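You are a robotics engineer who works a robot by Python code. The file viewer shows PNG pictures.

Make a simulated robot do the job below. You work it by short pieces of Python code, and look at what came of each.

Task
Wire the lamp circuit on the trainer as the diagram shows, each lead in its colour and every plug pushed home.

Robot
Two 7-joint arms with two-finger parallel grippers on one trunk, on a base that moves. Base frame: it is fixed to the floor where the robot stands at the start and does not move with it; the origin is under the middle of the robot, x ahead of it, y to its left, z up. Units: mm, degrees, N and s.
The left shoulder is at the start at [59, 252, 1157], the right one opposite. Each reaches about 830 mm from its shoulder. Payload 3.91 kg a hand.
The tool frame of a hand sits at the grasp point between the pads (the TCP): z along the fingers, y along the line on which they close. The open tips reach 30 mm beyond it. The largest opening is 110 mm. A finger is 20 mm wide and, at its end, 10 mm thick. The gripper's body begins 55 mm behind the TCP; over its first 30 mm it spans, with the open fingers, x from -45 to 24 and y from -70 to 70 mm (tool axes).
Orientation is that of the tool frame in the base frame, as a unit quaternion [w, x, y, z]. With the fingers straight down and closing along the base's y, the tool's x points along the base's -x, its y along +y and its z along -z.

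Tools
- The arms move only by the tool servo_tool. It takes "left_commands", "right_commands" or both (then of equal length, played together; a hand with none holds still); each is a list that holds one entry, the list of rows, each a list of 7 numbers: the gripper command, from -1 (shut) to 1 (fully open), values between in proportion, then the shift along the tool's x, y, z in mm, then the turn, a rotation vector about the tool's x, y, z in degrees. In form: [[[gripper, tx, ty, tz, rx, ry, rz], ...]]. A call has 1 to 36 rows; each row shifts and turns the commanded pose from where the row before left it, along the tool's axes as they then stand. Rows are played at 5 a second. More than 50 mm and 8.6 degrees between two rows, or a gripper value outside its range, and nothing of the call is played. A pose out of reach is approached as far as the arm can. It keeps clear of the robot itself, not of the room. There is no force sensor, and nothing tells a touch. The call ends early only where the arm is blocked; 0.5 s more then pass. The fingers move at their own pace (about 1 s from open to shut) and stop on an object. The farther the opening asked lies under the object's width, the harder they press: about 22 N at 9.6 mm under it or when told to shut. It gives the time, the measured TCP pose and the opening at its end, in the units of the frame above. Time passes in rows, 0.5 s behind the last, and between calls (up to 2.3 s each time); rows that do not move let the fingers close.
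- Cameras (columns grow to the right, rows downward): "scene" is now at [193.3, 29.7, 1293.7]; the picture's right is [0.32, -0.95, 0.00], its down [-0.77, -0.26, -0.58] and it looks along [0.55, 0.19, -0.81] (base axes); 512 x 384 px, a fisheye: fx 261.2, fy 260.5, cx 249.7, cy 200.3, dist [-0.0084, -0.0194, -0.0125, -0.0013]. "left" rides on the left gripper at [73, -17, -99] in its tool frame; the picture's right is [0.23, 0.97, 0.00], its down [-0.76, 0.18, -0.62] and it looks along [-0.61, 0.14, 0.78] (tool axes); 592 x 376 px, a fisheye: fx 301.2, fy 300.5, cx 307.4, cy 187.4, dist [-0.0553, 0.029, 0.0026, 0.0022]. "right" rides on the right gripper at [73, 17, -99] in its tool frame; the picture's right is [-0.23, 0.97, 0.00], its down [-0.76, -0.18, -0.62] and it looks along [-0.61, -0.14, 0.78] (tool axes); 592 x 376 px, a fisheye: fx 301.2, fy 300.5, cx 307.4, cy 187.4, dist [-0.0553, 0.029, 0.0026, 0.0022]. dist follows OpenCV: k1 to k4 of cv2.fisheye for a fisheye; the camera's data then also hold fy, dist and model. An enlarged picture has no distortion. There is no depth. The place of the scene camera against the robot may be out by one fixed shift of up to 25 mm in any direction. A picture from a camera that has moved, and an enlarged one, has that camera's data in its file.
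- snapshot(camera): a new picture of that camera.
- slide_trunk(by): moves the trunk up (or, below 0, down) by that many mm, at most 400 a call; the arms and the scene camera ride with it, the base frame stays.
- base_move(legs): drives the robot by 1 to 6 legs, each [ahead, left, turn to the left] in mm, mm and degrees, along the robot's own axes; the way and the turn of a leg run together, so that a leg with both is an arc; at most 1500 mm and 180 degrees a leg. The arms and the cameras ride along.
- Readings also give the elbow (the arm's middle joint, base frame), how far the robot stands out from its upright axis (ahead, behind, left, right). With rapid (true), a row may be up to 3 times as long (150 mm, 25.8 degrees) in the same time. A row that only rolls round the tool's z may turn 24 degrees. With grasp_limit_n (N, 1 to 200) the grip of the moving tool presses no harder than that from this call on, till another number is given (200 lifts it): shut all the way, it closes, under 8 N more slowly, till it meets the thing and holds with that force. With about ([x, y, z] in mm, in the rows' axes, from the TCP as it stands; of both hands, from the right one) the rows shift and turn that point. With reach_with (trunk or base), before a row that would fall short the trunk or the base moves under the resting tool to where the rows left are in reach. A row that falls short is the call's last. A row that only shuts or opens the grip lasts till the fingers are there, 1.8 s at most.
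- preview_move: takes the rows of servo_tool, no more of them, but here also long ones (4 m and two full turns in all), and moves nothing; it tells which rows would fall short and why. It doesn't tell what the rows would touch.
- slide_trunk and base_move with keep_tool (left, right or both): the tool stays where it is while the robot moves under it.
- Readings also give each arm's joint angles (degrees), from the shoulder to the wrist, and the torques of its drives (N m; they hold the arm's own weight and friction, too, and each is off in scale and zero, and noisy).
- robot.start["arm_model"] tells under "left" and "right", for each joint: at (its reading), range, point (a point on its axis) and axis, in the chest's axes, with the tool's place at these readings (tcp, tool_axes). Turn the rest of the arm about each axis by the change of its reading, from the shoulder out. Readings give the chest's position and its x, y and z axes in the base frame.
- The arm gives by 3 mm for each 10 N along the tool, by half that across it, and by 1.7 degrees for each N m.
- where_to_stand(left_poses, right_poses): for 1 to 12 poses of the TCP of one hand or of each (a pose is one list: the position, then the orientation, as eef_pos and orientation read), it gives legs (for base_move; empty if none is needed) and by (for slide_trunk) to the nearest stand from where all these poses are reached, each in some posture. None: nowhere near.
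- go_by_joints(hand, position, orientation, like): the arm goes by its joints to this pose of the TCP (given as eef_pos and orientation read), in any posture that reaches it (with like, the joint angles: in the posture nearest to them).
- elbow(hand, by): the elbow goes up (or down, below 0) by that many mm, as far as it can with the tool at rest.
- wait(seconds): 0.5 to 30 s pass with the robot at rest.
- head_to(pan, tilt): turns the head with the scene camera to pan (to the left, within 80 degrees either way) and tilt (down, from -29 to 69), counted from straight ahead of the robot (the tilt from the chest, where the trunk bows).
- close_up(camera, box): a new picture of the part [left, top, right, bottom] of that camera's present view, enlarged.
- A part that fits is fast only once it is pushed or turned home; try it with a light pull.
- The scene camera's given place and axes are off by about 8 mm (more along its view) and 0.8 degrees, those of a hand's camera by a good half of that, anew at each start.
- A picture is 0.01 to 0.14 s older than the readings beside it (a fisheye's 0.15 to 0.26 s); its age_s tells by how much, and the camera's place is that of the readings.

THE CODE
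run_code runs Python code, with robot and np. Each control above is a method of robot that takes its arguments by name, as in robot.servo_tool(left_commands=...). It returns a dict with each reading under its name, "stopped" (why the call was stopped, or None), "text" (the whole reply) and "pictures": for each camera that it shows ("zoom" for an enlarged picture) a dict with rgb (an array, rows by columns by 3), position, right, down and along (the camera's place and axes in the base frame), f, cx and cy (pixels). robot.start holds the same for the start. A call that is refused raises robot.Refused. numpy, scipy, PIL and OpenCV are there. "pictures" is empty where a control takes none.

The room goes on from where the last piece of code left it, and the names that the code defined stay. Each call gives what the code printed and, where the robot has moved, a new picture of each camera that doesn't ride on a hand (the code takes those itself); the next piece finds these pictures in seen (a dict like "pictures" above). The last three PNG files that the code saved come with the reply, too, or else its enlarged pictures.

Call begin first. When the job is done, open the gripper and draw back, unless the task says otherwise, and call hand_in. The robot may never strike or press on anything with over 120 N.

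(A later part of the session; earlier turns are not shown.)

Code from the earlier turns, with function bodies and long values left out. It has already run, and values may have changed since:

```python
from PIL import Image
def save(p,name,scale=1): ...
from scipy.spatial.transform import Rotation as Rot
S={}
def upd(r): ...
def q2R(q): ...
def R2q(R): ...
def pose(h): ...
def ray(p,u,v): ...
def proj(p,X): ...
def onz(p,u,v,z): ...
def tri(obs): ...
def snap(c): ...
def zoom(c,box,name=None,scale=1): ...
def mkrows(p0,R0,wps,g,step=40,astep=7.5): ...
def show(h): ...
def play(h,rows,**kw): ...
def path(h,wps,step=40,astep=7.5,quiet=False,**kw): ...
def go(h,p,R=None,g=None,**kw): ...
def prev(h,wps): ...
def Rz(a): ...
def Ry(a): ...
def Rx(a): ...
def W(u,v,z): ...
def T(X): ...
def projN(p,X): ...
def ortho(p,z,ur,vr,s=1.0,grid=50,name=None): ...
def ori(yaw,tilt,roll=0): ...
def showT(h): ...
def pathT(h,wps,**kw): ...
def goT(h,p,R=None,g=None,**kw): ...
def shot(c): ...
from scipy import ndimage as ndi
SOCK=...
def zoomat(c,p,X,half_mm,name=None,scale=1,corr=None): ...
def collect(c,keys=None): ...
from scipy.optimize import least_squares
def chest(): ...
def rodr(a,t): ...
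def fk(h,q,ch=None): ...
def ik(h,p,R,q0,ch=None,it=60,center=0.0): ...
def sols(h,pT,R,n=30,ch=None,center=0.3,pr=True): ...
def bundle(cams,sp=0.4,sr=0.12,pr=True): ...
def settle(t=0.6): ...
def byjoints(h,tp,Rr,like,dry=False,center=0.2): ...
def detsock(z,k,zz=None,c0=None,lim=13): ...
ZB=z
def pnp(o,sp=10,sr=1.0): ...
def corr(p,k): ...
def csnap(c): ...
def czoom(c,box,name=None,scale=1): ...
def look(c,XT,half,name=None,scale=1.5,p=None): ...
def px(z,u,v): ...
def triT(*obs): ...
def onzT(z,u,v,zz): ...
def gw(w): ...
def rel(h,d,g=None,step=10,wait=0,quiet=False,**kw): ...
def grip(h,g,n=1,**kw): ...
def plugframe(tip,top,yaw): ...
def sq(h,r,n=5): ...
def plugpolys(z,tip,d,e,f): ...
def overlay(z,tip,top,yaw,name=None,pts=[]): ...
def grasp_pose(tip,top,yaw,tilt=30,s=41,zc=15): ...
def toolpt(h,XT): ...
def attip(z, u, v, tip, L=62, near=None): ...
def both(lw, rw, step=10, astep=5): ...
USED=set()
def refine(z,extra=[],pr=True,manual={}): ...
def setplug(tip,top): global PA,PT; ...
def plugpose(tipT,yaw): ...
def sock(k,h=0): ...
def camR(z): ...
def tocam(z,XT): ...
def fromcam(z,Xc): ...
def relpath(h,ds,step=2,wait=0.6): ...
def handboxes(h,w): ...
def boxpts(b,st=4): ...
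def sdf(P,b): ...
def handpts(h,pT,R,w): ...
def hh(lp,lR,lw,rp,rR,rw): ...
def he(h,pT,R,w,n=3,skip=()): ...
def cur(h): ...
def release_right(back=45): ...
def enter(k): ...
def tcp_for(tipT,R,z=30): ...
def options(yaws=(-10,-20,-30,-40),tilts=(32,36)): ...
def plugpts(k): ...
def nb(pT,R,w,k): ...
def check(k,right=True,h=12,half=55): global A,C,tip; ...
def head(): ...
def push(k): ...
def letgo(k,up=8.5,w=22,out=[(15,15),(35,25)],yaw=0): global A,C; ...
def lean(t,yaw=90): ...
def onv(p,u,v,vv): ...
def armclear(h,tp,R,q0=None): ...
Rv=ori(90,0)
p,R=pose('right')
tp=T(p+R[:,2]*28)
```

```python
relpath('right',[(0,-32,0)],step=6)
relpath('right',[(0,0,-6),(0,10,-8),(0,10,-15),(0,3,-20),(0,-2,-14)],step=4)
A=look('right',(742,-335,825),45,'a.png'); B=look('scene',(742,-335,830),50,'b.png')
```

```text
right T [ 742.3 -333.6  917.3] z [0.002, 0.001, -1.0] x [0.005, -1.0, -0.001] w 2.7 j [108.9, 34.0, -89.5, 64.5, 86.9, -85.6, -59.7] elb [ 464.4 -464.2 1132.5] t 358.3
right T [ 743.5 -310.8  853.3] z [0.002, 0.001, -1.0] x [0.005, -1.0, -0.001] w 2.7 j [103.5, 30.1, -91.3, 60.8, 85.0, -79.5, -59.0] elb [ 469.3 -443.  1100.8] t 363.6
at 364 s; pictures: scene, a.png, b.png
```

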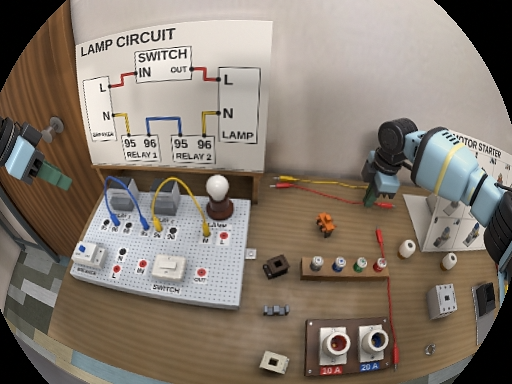

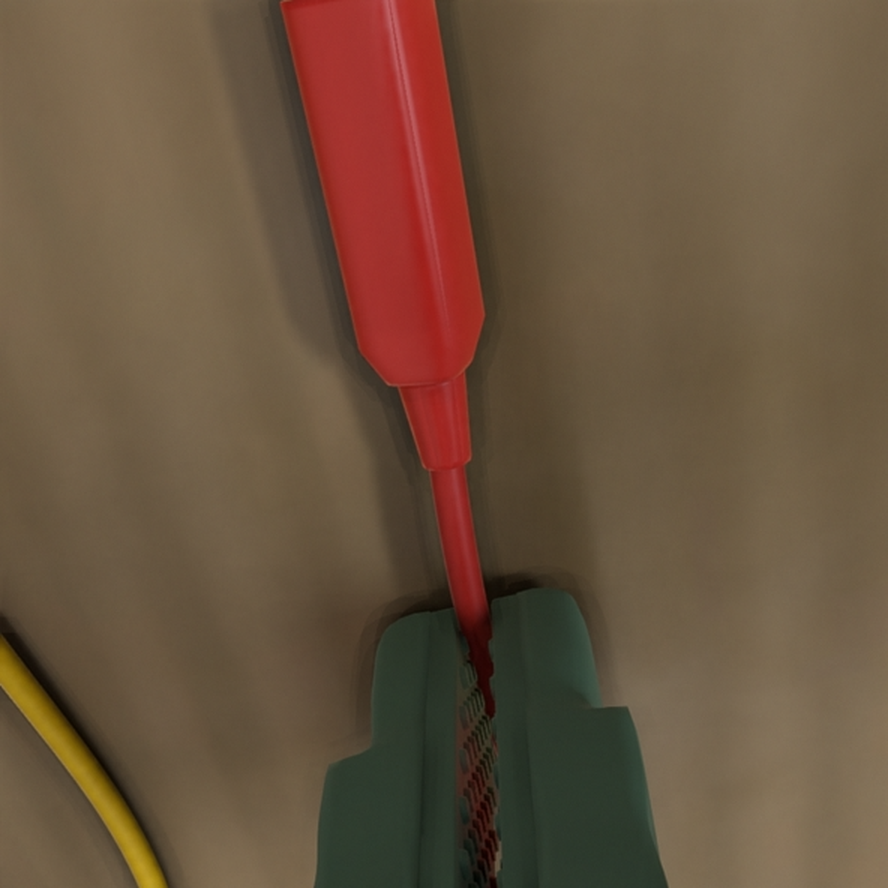

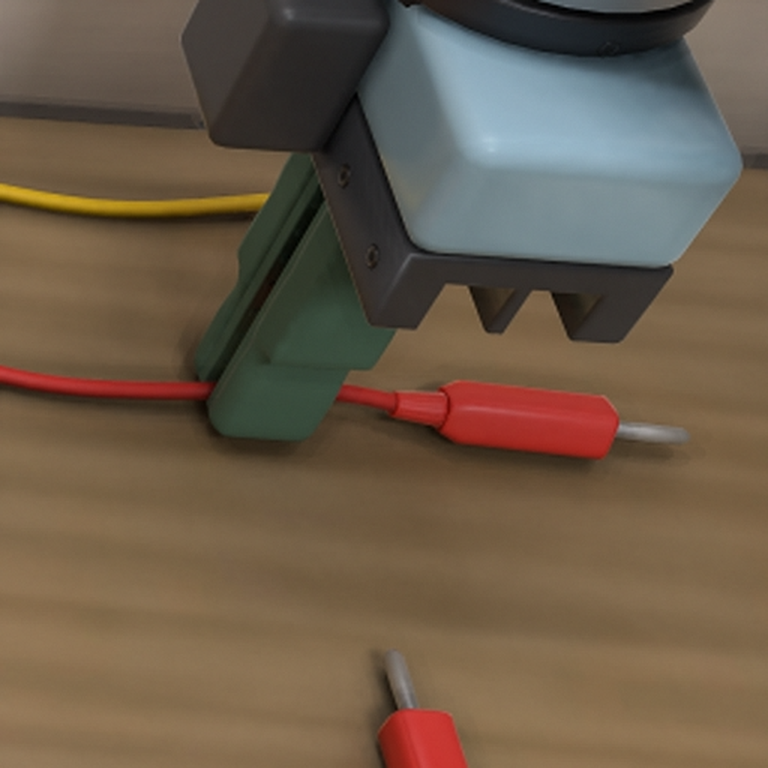

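```python
grip('right',gw(20),2); settle()
rel('right',(0,0,12),wait=0.8)
A=look('right',(742,-325,825),45,'a.png'); ortho(A,824,(715,775),(-370,-290),8,grid=10,name='o.png');
```

```text
width 19.9
right T [ 743.  -311.6  866.5] z [0.002, 0.001, -1.0] x [0.005, -1.0, -0.001] w 19.9 j [104.4, 30.6, -90.8, 61.7, 85.1, -80.7, -58.6] elb [ 470.7 -443.5 1109. ] t 366.7
at 367 s; pictures: scene, a.png, o.png
```

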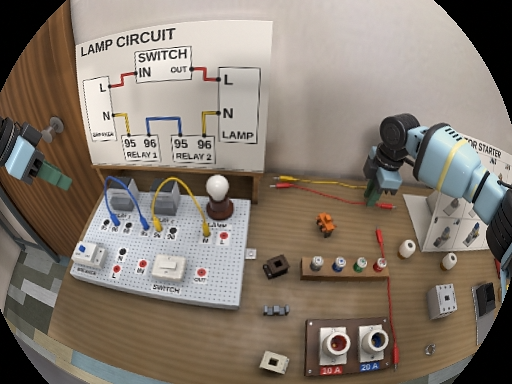

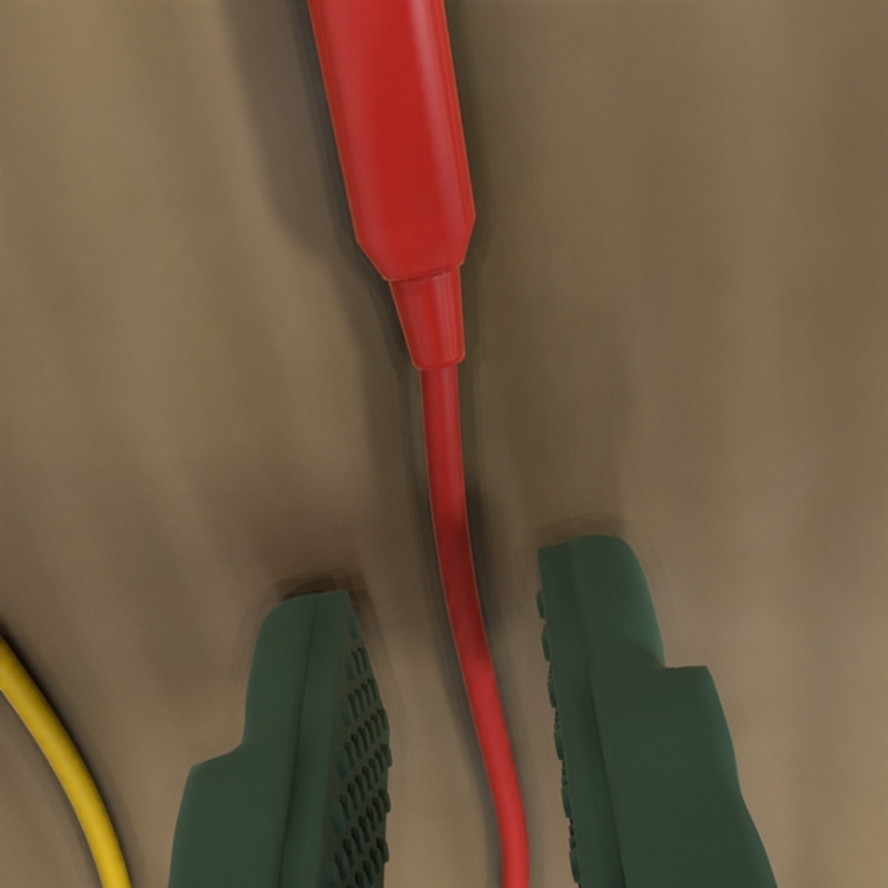

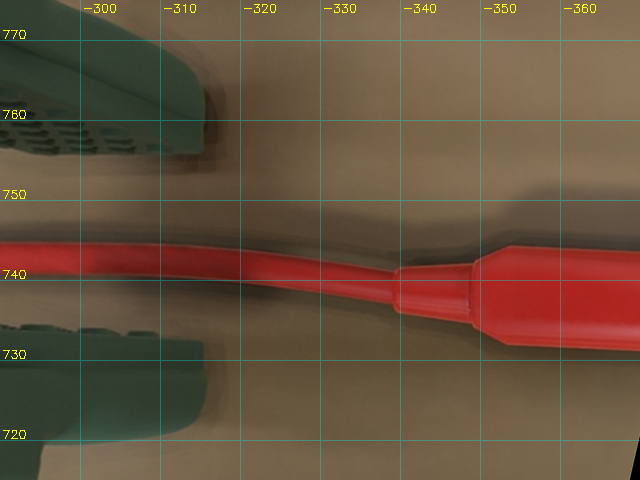

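```python
goT('right',(742.5,-306.3,851.2),Rv,step=4); settle(); print(S['right_joint torques'])
grip('right',-1,3)
relpath('right',[(0,3,25),(0,10,45)],step=6,wait=1)
p,R=pose('right'); tp=T(p+R[:,2]*28); C=look('right',tp+[0,-25,0],45,'c.png'); B=look('scene',tp,60,'b.png')
```

```text
right T [ 741.7 -306.   851. ] z [0.002, 0.001, -1.0] x [0.005, -1.0, -0.001] w 19.9 j [103.0, 29.6, -90.8, 60.8, 84.4, -79.4, -58.4] elb [ 468.9 -440.9 1098.9] t 368.2
[21.51, 1.77, 4.73, 1.35, -0.15, 0.1, -0.22]
width 3.2
right T [ 740.7 -293.3  921.1] z [0.002, 0.001, -1.0] x [-0.005, -1.0, -0.001] w 3.2 j [109.4, 30.2, -90.0, 64.9, 87.1, -85.8, -55.0] elb [ 471.3 -440.3 1136.8] t 373.8
at 374 s; pictures: scene, c.png, b.png
```

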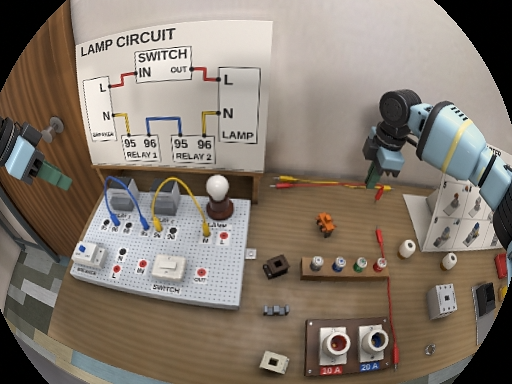

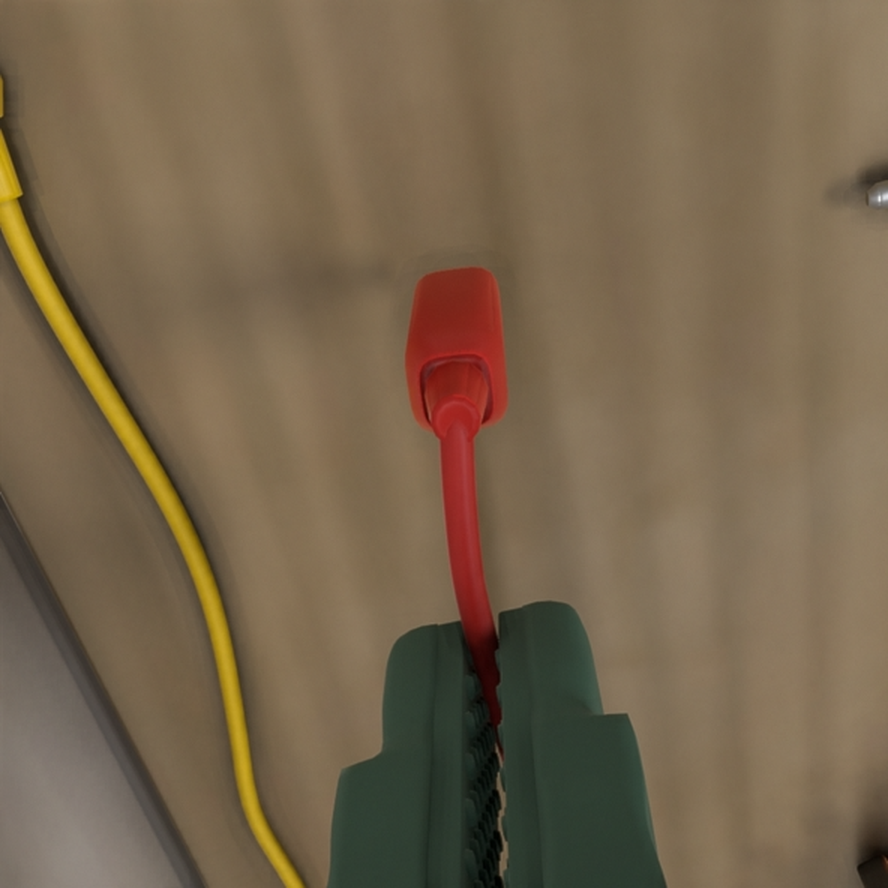

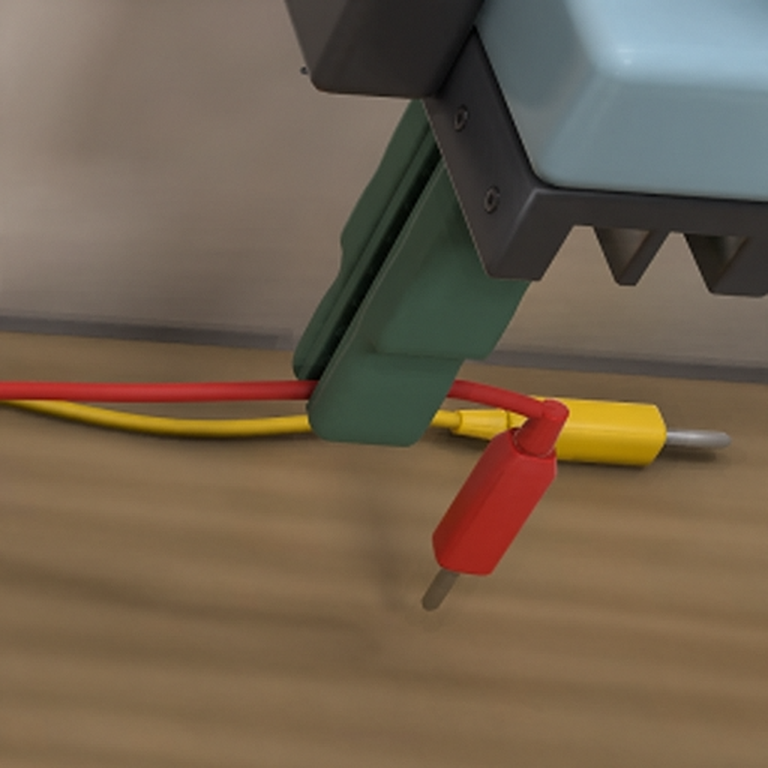

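```python
pathT('right',[((738,-268,1000),ori(90,5)),((732,-215,1070),ori(90,15)),((722,-192,1120),ori(90,25)),((715,-190,1180),ori(90,30))],step=8); settle(1.5)
B=look('scene',(720,-160,1020),190,'b.png',2)
```

```text
right T [ 718.1 -189.3 1178.3] z [-0.005, 0.498, -0.867] x [0.006, -0.867, -0.498] w 3.2 j [123.1, 27.1, -70.5, 63.4, 110.3, -95.1, -47.3] elb [ 474.8 -426.5 1218.3] t 382.2
at 384 s; pictures: scene, b.png
```

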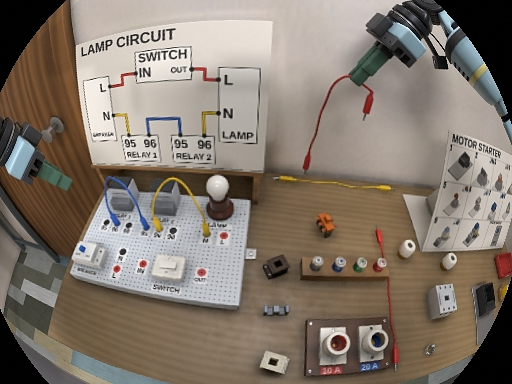

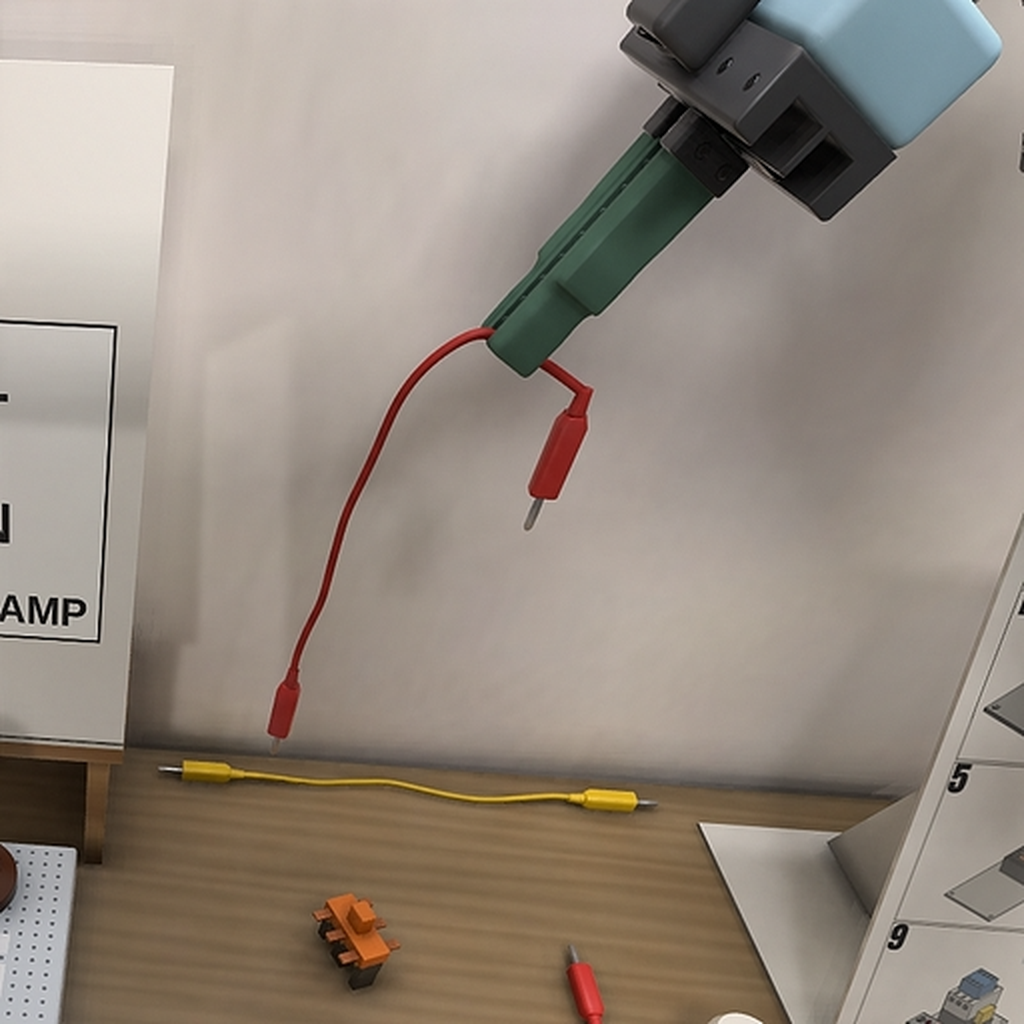

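```python
goT('right',(600,-170,1180),ori(90,30),step=10)
r=upd(robot.base_move(legs=[[-117,105,0]])); print(r['stopped'],T(list(S['robot x, y, heading'][:2])+[0]),S['robot x, y, heading']); showT('left')
goT('right',(500,40,1165),ori(90,30),step=10)
pathT('left',[((450,300,1020),ori(-35,30),gw(70)),((462,155,965),ori(-45,32))],step=20); settle(2)
A=look('left',(505,105,940),50,'a.png'); B=look('scene',(505,105,940),50,'b.png')
```

```text
right T [ 600.  -169.6 1179.8] z [-0.002, 0.496, -0.868] x [-0.006, -0.868, -0.496] w 3.2 j [123.9, 39.9, -70.4, 97.4, 115.3, -87.7, -25.8] elb [ 441.6 -495.4 1213.1] t 386.7
None [ 1.1 57.4  0. ] [-20.0, 53.8, 21.2]
left T [ 418.1  405.9 1078.7] z [0.38, -0.188, -0.906] x [-0.82, 0.385, -0.424] w 39.4 j [106.8, 83.2, -63.3, 128.7, 92.8, -81.8, 20.9] elb [ 121.3  633.9 1164. ] t 389.0
right T [ 499.6   40.8 1163.5] z [-0.001, 0.497, -0.868] x [-0.005, -0.868, -0.497] w 3.2 j [124.4, 24.4, -73.6, 89.2, 110.1, -82.5, -20.8] elb [ 365.8 -306.7 1218.7] t 391.7
left T [462.4 155.6 963.8] z [0.379, -0.376, -0.846] x [-0.596, 0.601, -0.533] w 69.7 j [96.1, 44.4, -75.7, 125.6, 61.6, -71.8, 35.2] elb [ 302.   518.6 1083.1] t 395.1
at 397 s; pictures: scene, a.png, b.png
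```

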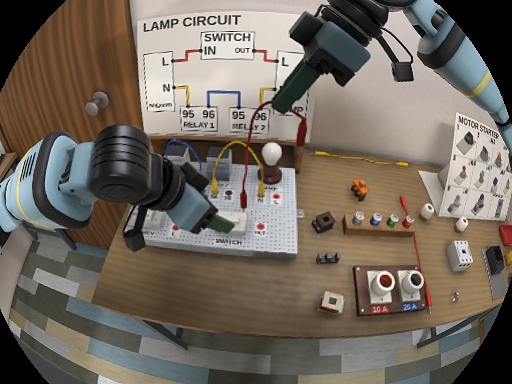

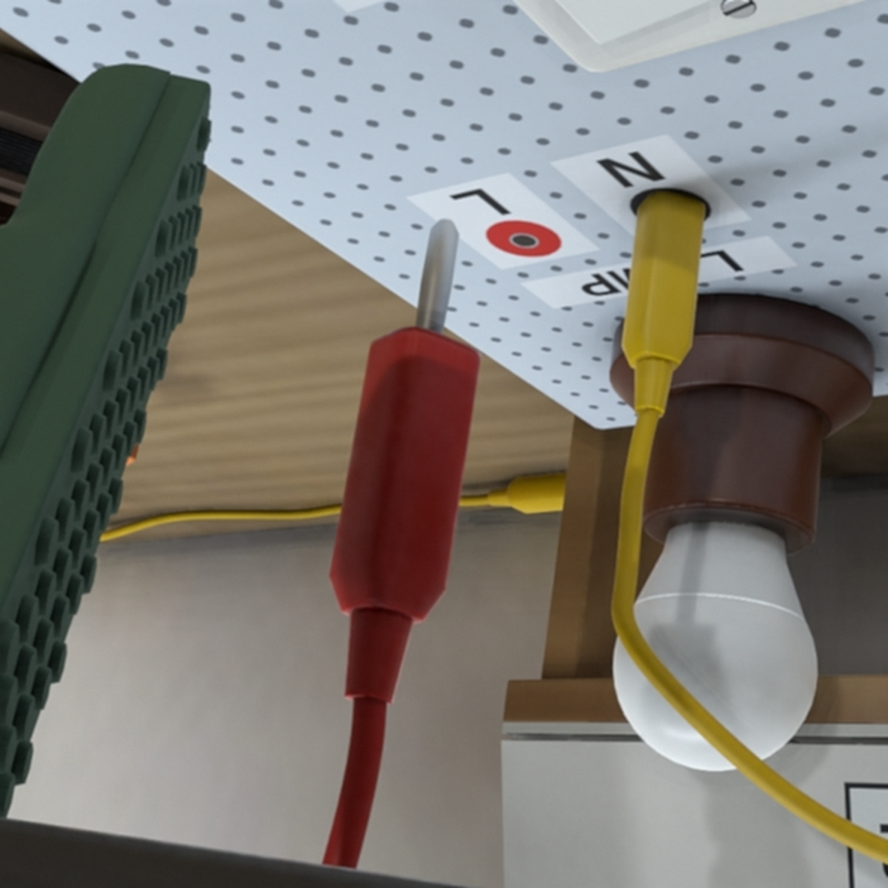

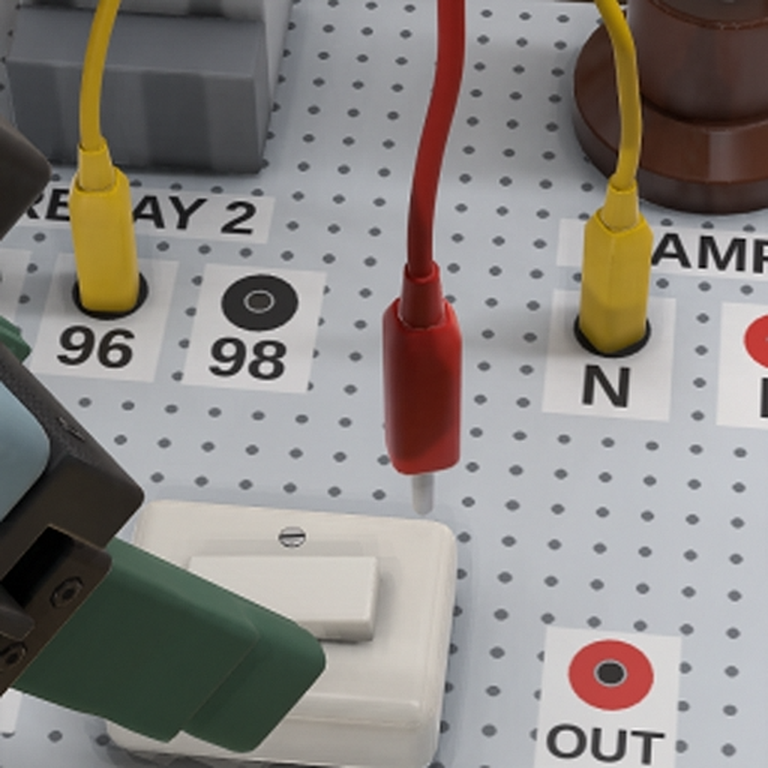

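```python
A=refine(A); B=refine(B)
tip,e1=triT((A,447,220),(B,423,513)); top,e2=triT((A,370,697),(B,422,271)); print(tip,e1,top,e2,np.linalg.norm(tip-top))
Image.fromarray(np.hstack([overlay(A,tip,top,y)[200:740,300:510] for y in(-30,-15,0,15,30)])).save('a.png')
k='LL'
for yaw in(20,10,0,-10,-20):
    o=[]
    for h in(10,-5,-18):
        gp,gR,e=grasp_pose(sock(k,h),sock(k,h+62),yaw,34,s=35.5,zc=22); o.append(nb(gp,gR,12,'LN'))
    print(yaw,o,nb(gp,gR,19,'LN'),he('left',gp,gR,12,4),ik('left',W(*gp),gR,S['left_joint angles'])[2].round())
```

```text
left ['LL'] [-0.06, -0.46, -0.06, 0.02, -0.0, -0.0] 0.04
scene ['OUT', 'R2_98'] [-0.04, -0.18, 0.31, 0.01, 0.01, 0.0] 0.26
[503.4  99.3 908.4] [0.1, 0.1] [503.5  99.3 970.7] [0.1, 0.1] 62.24704120726357
20 [(13.5, 'mid'), (10.6, 'tip'), (8.4, 'mid')] (5.6, 'mid') [(5.3, 'tip', 'board'), (7.6, 'mid', 'plugLN'), (8.5, 'fbase', 'archY1'), (12.7, 'tip', 'lamp')] 22.0
10 [(12.1, 'mid'), (10.4, 'mid'), (7.8, 'mid')] (4.3, 'mid') [(3.3, 'fbase', 'archY1'), (5.3, 'tip', 'board'), (7.0, 'mid', 'plugLN'), (14.8, 'tip', 'lamp')] 26.0
0 [(12.1, 'mid'), (8.6, 'fbase'), (7.6, 'mid')] (4.1, 'mid') [(-0.5, 'fbase', 'archY1'), (5.3, 'tip', 'board'), (6.1, 'fbase', 'plugLN'), (17.4, 'tip', 'lamp')] 30.0
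-10 [(11.1, 'fbase'), (4.7, 'fbase'), (4.8, 'fbase')] (1.7, 'fbase') [(-2.3, 'fbase', 'archY1'), (3.2, 'fbase', 'plugLN'), (5.3, 'tip', 'board'), (14.8, 'tip', 'lamp')] 33.0
-20 [(7.3, 'fbase'), (2.9, 'fbase'), (2.5, 'fbase')] (-0.6, 'fbase') [(-9.9, 'body', 'archY1'), (0.0, 'fbase', 'plugLN'), (5.3, 'tip', 'board'), (12.7, 'tip', 'lamp')] 36.0
at 397 s; pictures: a.png
```

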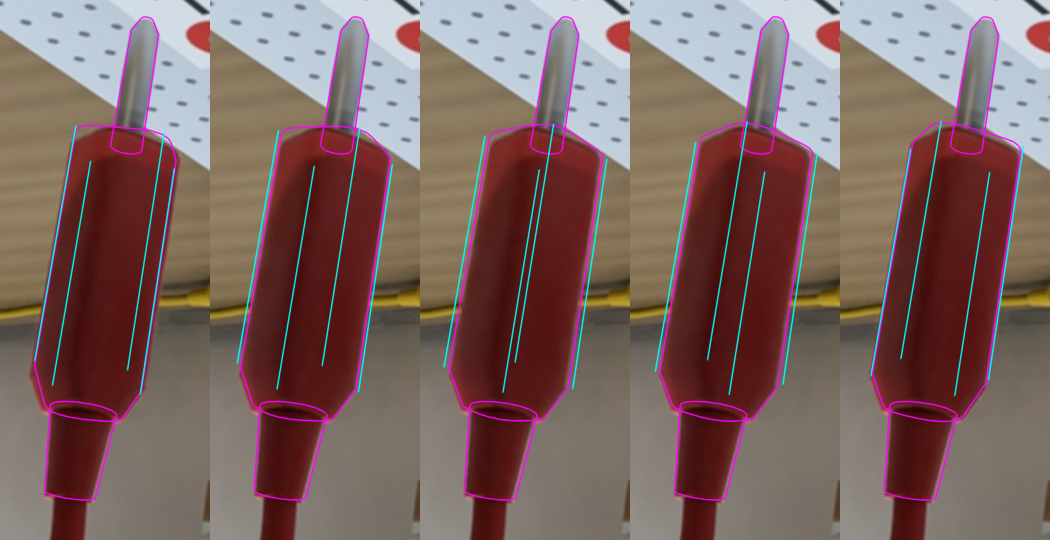

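```python
gp,gR,e=grasp_pose(tip,top,13,34,s=35.5,zc=22)
print(ik('left',W(*(gp-e*35)),gR,S['left_joint angles'])[:3])
pathT('left',[(gp-e*50+[0,15,5],ori(-10,34),gw(50)),(gp-e*35,gR,gw(34)),(gp,gR)],step=10,astep=6); settle(1)
A=refine(look('left',(tip+top)/2,50)); B=refine(look('scene',(tip+top)/2,45))
print(toolpt('left',tip),toolpt('left',top))
overlay(A,tip,top,20,'a.png'); overlay(B,tip,top,20,'b.png');
```

```text
(array([  94.9,   15.1,  -78.2,  116.9,   41. , -113.3,   99.6]), np.float64(2.374908889020967e-06), np.float64(1.7432102706915629))
left T [491.   95.6 961.6] z [0.539, 0.129, -0.832] x [-0.811, -0.188, -0.554] w 33.5 j [104.9, 17.5, -86.8, 111.3, 48.6, -102.1, 101.7] elb [ 375.6  381.5 1108.4] t 400.5
left ['R1_98'] [0.46, 0.11, -0.16, -0.0, 0.02, 0.0] 0.04
no socket found
[18.5  0.4 51.4] [-16.1   0.6  -0.3]
at 402 s; pictures: scene, a.png, b.png
```

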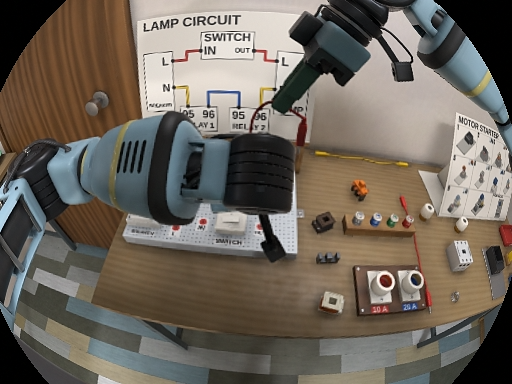

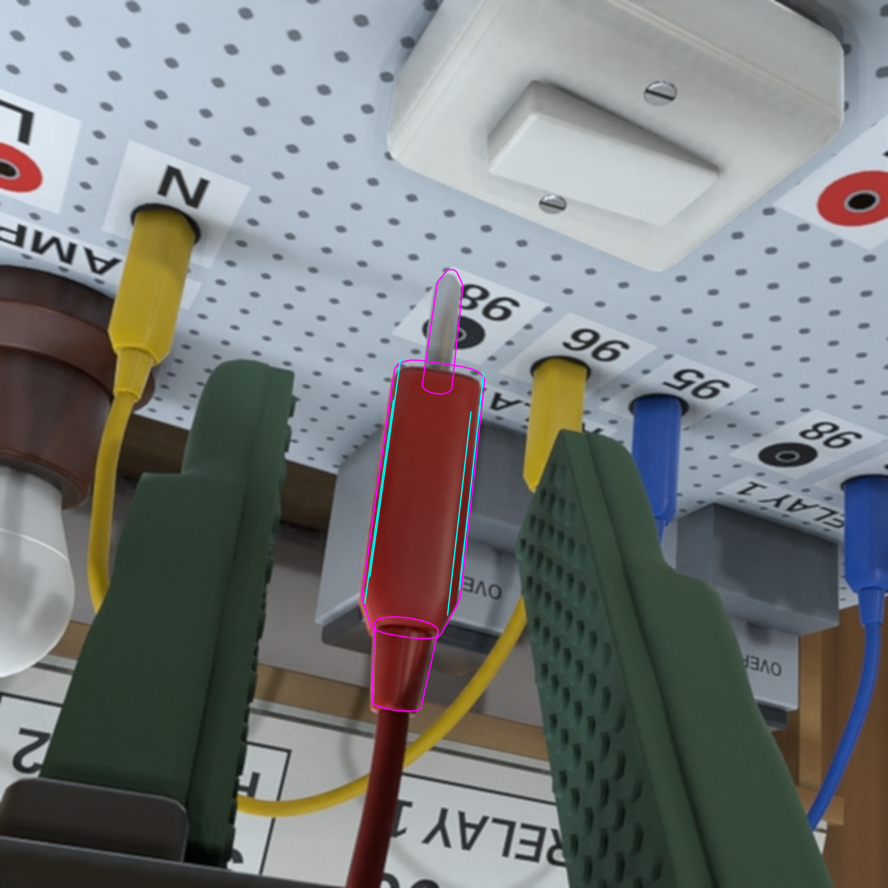

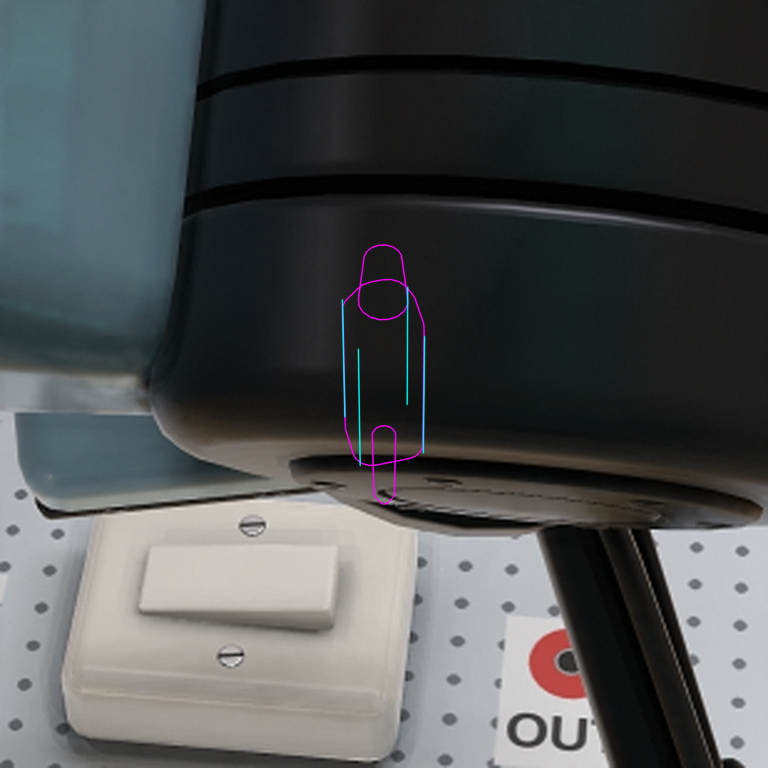

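```python
rel('left',e*1.5+[0,0,0.8],wait=0.6)
grip('left',gw(18)); grip('left',-1,2); settle()
assert 9<S['left_gripper_width']<15
wps=[(tip+o,ori(90,30)) for o in([-3,-82,222],[-15,-114,182],[-48,-124,135])]
for w in wps: print(hh(*cur('left'),*w,3)[:1])
pathT('right',wps,step=10); settle(1)
A=refine(look('left',tip+[0,0,25],50,'a.png')); C=refine(look('right',tip+[0,0,25],50,'c.png'))
```

```text
left T [493.8  95.  963.1] z [0.539, 0.129, -0.832] x [-0.811, -0.188, -0.554] w 33.5 j [105.0, 17.5, -86.7, 111.0, 48.6, -102.0, 101.4] elb [ 375.6  381.5 1108.4] t 402.6
width 17.4
width 11.0
[(20.9, 'wrist', 'tip')]
[(10.9, 'body', 'tip')]
[(12.1, 'body', 'tip')]
right T [ 456.4  -25.5 1043.1] z [-0.001, 0.505, -0.863] x [0.008, -0.863, -0.505] w 3.2 j [111.2, 41.3, -77.0, 111.2, 101.9, -72.4, -21.3] elb [ 324.8 -396.  1146.7] t 408.4
left ['R1_98'] [-0.47, -0.68, 0.09, 0.03, -0.02, -0.01] 0.07
right ['R1_98'] [-0.63, -0.49, -0.19, 0.03, -0.04, 0.0] 0.1
at 409 s; pictures: scene, a.png, c.png
```

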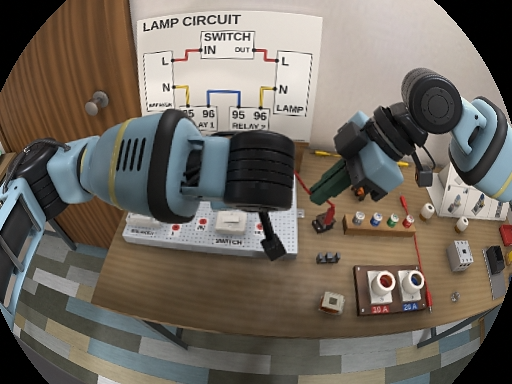

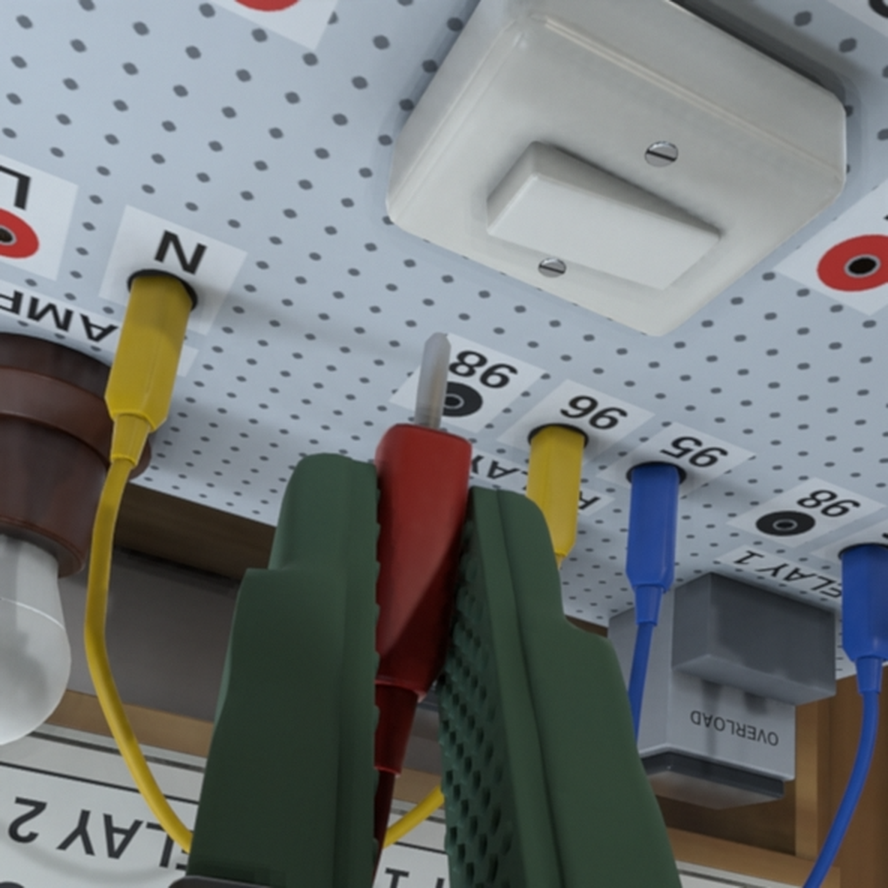

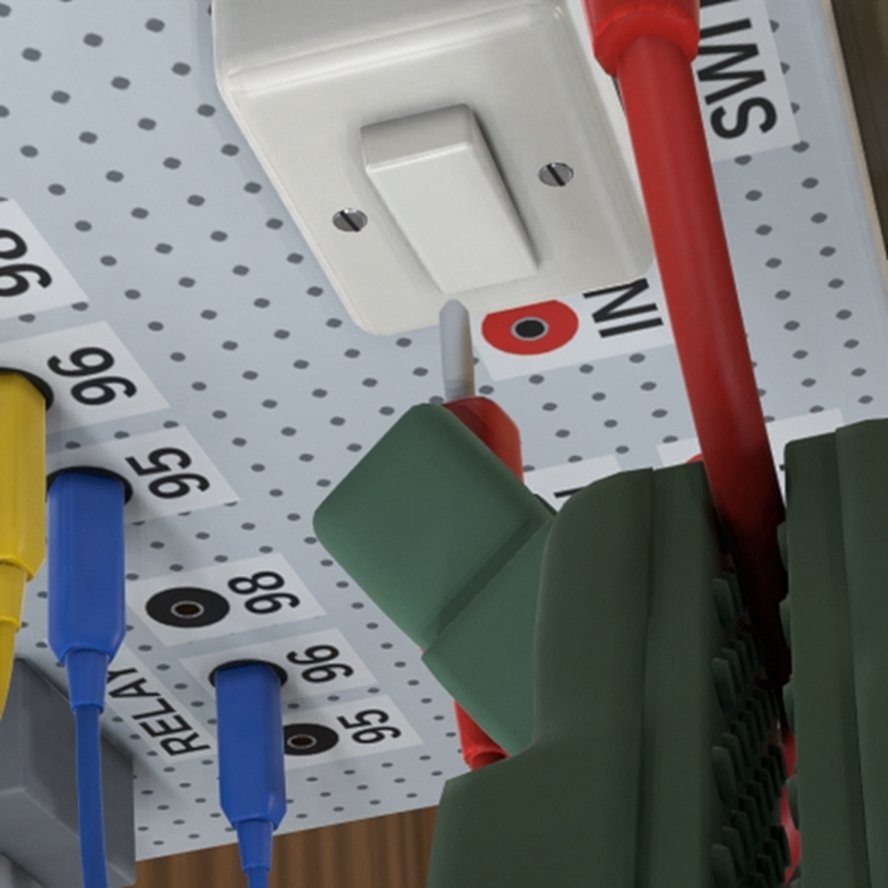

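```python
tip,e1=triT((A,440,334),(C,453,301)); top,e2=triT((A,380,768),(C,490,760)); print(tip,e1,top,e2,np.linalg.norm(tip-top)); attip(A,380,768,tip)
setplug(tip,top); TC=tocam(A,tip); TC2=tocam(A,top)
yw=6
lp0,lR=plugpose(sock(k,52)+[-75,0,0],yw); lp1,_=plugpose(sock(k,25),yw); lp2,_=plugpose(sock(k,10),yw)
rw=[(sock(k)+[-122,-124,187],None),(sock(k)+[-50,-122,160],None),(sock(k)+[-50,-120,145],None)]
print(hh(lp2,lR,12,rw[-1][0],ori(90,30),3),he('right',rw[-1][0],ori(90,30),3))
both([(lp0,lR),(lp1,lR),(lp2,lR)],rw); settle(0.8)
check(k,h=20); print(fromcam(A,TC2)-tip)
```

```text
[503.6  97.8 908.8] [0.1, 0.1] [503.8  97.5 971.1] [0.3, 0.3] 62.37655299635315
cands [array([527.8, 107.3, 965. ]), array([504.3,  97.6, 970.8])]
PT [21.6  0.3 50.8] PA [0.556, 0.003, 0.831] angle 33.8
[(19.5, 'body', 'tip'), (20.9, 'body', 'tip'), (28.0, 'body', 'mid')] [(101.0, 'tip', 'coil2'), (105.4, 'tip', 'fuses'), (109.1, 'tip', 'lamp')]
left T [589.7  32.1 914.3] z [0.556, 0.056, -0.829] x [-0.825, -0.082, -0.559] w 11.0 j [102.9, 5.8, -89.6, 81.5, 44.6, -83.3, 84.4] elb [ 378.4  310.2 1090.8] t 413.3
right T [551.5 -88.  992.5] z [-0.001, 0.505, -0.863] x [0.011, -0.863, -0.505] w 3.2 j [106.3, 40.4, -77.6, 89.5, 104.1, -74.3, -44.1] elb [ 325.1 -389.6 1124.3] t 413.3
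left ['LL'] [1.03, 0.36, 0.07, -0.01, 0.02, 0.01] 0.04
tip-socket (rigid grasp) [ 0.5 -0.1 10.1] torques [18.56, -1.19, 6.06, 2.32, -0.83, -0.18, -0.13]
right ['LL'] [-0.42, 0.24, 0.02, -0.01, -0.02, -0.01] 0.01
[-0.2 -0.4 62.4]
at 414 s; pictures: scene, a.png, c.png
```

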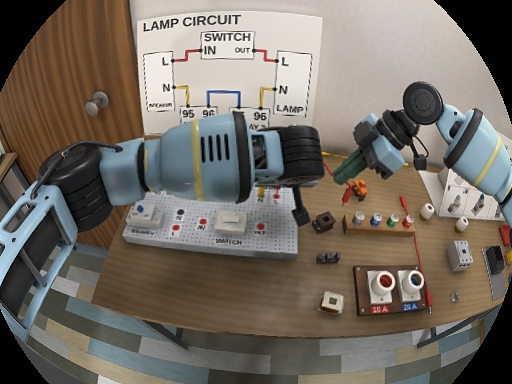

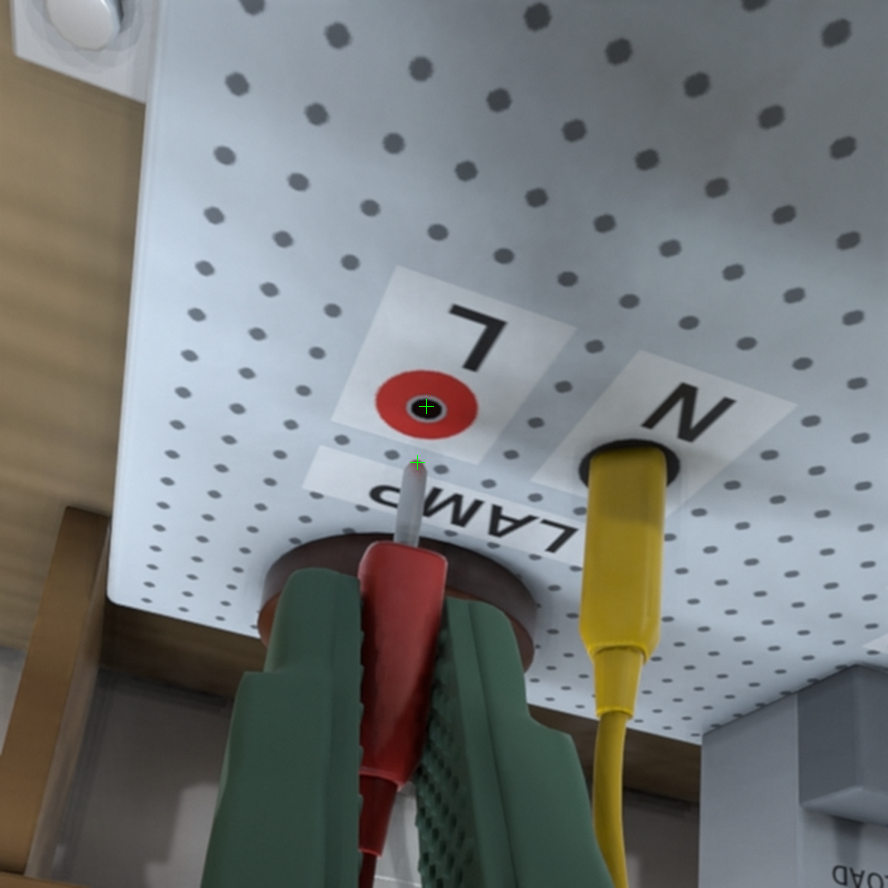

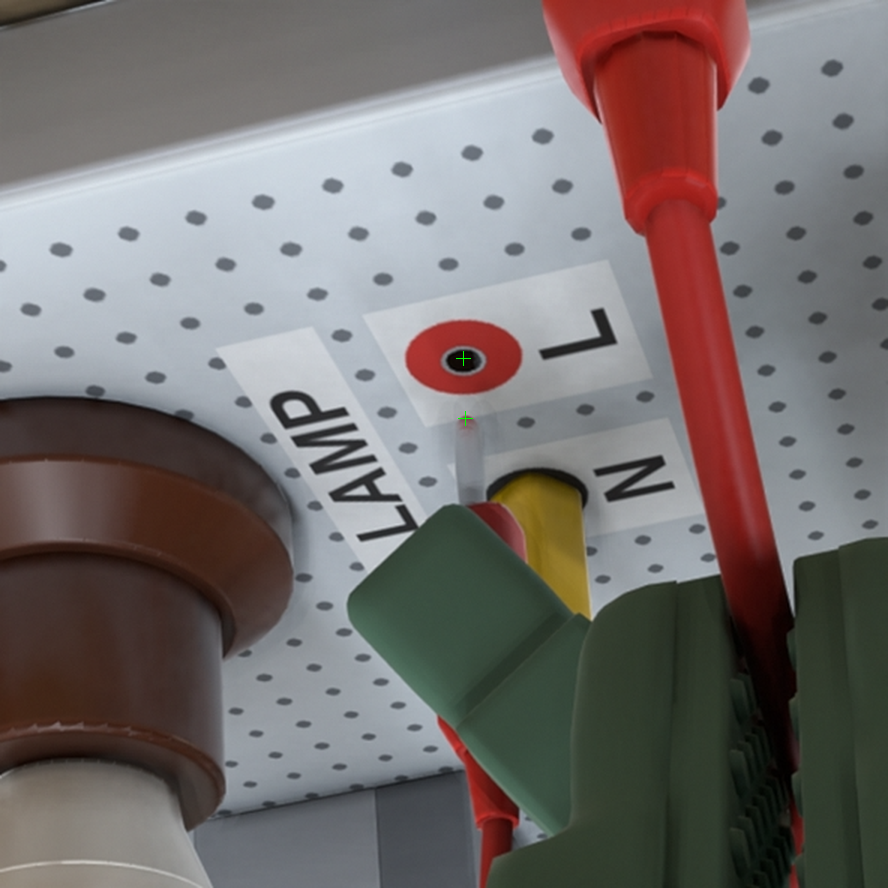

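```python
def dots(z,c,half=70):
    s=6; ur=(max(c[0]-half,461),min(c[0]+half,705)); vr=(max(c[1]-half,-10),min(c[1]+half,362))
    im=ortho(z,ZB,ur,vr,s,grid=0).astype(float); g=im.mean(2)
    bg=ndi.grey_closing(g,size=(25,25)); sat=(im.max(2)-im.min(2))/np.maximum(im.max(2),1)
    m=(g<0.8*bg)&(bg>70); lab,n=ndi.label(m); out=[]
    for i,sl in enumerate(ndi.find_objects(lab)):
        yy,xx=np.nonzero(lab[sl]==i+1); Aa=len(yy)/s/s
        if not 2.2<Aa<6.5: continue
        ev=np.linalg.eigvalsh(np.cov(np.stack([yy,xx])))
        if ev[1]/ev[0]>1.6: continue
        y,x=yy.mean()+sl[0].start,xx.mean()+sl[1].start
        if sat[int(y),int(x)]>0.3: continue
        out.append((ur[1]-y/s,vr[1]-x/s))
    return np.array(out).reshape(-1,2)
D1=np.vstack([dots(A,sock('LL')),dots(C,sock('LL'))]); print(len(D1))
Z2=refine(look('scene',(520,200,849),90)); D2=dots(Z2,(520,200),90); print(len(D2))
for D_ in(D1,D2):
    for ax in(0,1):
        ps_=np.arange(9.5,11.5,0.005); sc=[abs(np.exp(2j*np.pi*D_[:,ax]/p_).mean()) for p_ in ps_]; p_=ps_[np.argmax(sc)]
        print(ax,round(p_,3),round(max(sc),3),round(np.angle(np.exp(2j*np.pi*D_[:,ax]/p_).mean())/2/np.pi*p_,2))
```

```text
176
scene ['IN', 'BL', 'BN'] [0.08, -0.15, 0.04, 0.01, 0.01, 0.0] 0.05
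151
0 9.5 0.385 -0.5
1 9.5 0.469 4.09
0 10.105 0.391 -3.61
1 10.965 0.22 2.36
at 414 s; pictures: 832_zoom.png
```

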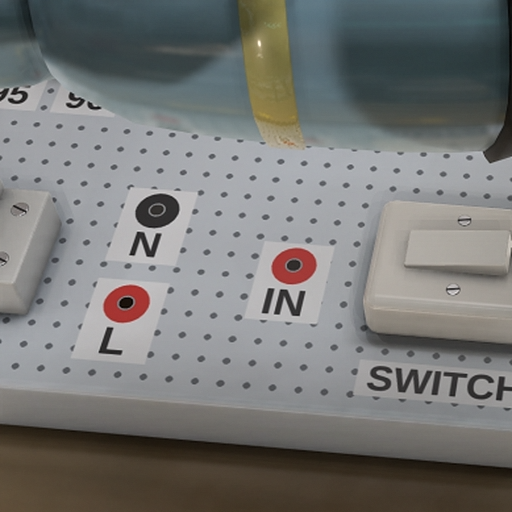

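```python
for D_ in(D1,D2,np.vstack([D1,D2])):
    for ax in(0,1):
        ps_=np.arange(8,13,0.002); sc=[abs(np.exp(2j*np.pi*D_[:,ax]/p_).mean()) for p_ in ps_]; p_=ps_[np.argmax(sc)]
        print(ax,round(p_,3),round(max(sc),3),round(np.angle(np.exp(2j*np.pi*(D_[:,ax]-[560,100][ax])/p_).mean())/2/np.pi*p_,2))
print(D1[:30].T)
```

```text
0 9.036 0.998 1.75
1 9.018 0.997 -4.33
0 9.018 0.999 1.65
1 9.016 0.999 4.49
0 9.034 0.998 1.74
1 9.008 0.997 -4.41
[[670.4 670.4 670.4 670.4 661.3 661.3 661.3 661.3 652.1 652.1 652.1 652.1
  652.1 643.2 643.2 643.2 643.2 643.1 634.2 634.2 634.1 634.2 634.2 634.
  634.  634.  624.9 625.  625.  625. ]
 [  5.5  -3.5  95.9  14.7  -3.5  86.9  14.7   5.5  86.9  23.5  14.6   5.5
   -3.5  23.6  14.6   5.5  -3.5  77.8  77.6  68.7  59.7  50.7  32.6  14.6
    5.5  -3.6  95.9  14.6   5.5  -3.6]]
at 414 s; pictures: none, as the robot has not moved
```

```python
DD=np.vstack([D1,D2]); ij=np.round((DD-[561.74,95.6])/[9.03,9.01]); M_=np.c_[ij,np.ones(len(ij))]
LAT=np.linalg.lstsq(M_,DD,rcond=None)[0]; print(np.round(LAT,3).tolist(),(M_@LAT-DD).std(0).round(3).tolist())
def refine(z,pr=True,c=None):
    Rc=camR(z); H,Wd=z['rgb'].shape[:2]; obs=[]; names=[]
    for k_ in SOCK:
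        uv=projN(z,W(*SOCK[k_],ZB))[0]
        if k_ in USED or not(0<uv[0]<Wd and 0<uv[1]<H): continue
        b=detsock(z,k_,lim=5)
        if b is None: continue
        obs.append((np.array(SOCK[k_]),b[1],1.0)); names.append(k_)
    o_,d_=ray(z,Wd/2,H*0.4); nd=0
    if d_[2]<-0.15:
        cc=T(o_+d_*(ZB-o_[2])/d_[2]); cc=np.clip(cc[:2],[490,20],[640,330])
        D_=dots(z,cc,75)
        if len(D_)>8:
            ijf=(D_-LAT[2])@np.linalg.inv(LAT[:2]); off=np.angle(np.exp(2j*np.pi*ijf).mean(0))/2/np.pi
            if obs:
                so=np.mean([b-a for a,b,_ in obs],0)/9.02; off=off+np.round(so-off)
            ijr=np.round(ijf-off); ok=np.abs(ijf-off-ijr).max(1)<0.12
            for a,b in zip(ijr[ok]@LAT[:2]+LAT[2],D_[ok]): obs.append((a,b,0.4))
            nd=int(ok.sum())
    if not obs: print('no marks'); return z
    Xw=np.array([W(*a,ZB) for a,b,w in obs]); dd=(np.array([W(*b,ZB) for a,b,w in obs])-z['position'])@Rc; dd/=np.linalg.norm(dd,axis=1)[:,None]; ww=np.array([w for a,b,w in obs])
    def res(k):
        X=(Xw-(z['position']+Rc@k[:3]))@(Rc@Rot.from_rotvec(np.radians(k[3:])).as_matrix()); X/=np.linalg.norm(X,axis=1)[:,None]
        return np.r_[(np.cross(X,dd)*ww[:,None]/0.0004).ravel(),k/[.8,.8,.8,.07,.07,.07]]
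    s=least_squares(res,np.zeros(6),loss='soft_l1',f_scale=2)
    if pr: print(z.get('cam'),names,nd,'dots',np.round(s.x,2).tolist(),round(s.fun[:-6].std(),2))
    return corr(z,s.x)
A=refine(A); C=refine(C)
tip,e1=triT((A,417,461),(C,466,417)); print(tip-sock(k),e1); TC=tocam(A,tip)
enter(k)
```

```text
[[9.027, 0.018], [-0.005, 9.015], [561.755, 95.574]] [0.077, 0.068]
left ['LL'] 104 dots [-0.01, -0.11, 0.29, 0.0, 0.01, 0.01] 0.24
right ['LL'] 81 dots [-0.05, 0.21, -0.41, 0.01, 0.01, 0.02] 0.1
[ 0.3 -0.2 10.1] [0.0, 0.0]
left T [589.5  32.6 906.4] z [0.557, 0.058, -0.829] x [-0.825, -0.082, -0.56] w 11.0 j [102.2, 5.8, -90.0, 81.4, 44.0, -82.9, 84.7] elb [ 377.7  310.2 1084.8] t 415.7
left ['LL'] 95 dots [0.24, -0.26, -0.16, -0.08, 0.0, -0.0] 0.27
tip-socket (rigid grasp) [-0.7  0.   2.7] torques [18.69, -1.17, 6.07, 2.39, -0.84, -0.19, -0.12]
left T [590.   31.8 898.6] z [0.557, 0.058, -0.829] x [-0.825, -0.082, -0.56] w 11.0 j [101.4, 5.6, -90.3, 80.7, 43.3, -82.3, 84.7] elb [ 379.2  312.8 1084.4] t 417.7
left [] 89 dots [-0.69, -0.6, 0.63, -0.04, 0.07, -0.05] 0.25
tip-socket (rigid grasp) [ 0.   0.1 -4.8] torques [17.97, -1.28, 5.89, 2.15, -0.81, -0.11, -0.12]
right [] 75 dots [-0.48, 0.5, -0.51, -0.0, -0.01, 0.01] 0.1
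at 418 s; pictures: scene, a.png, c.png
```

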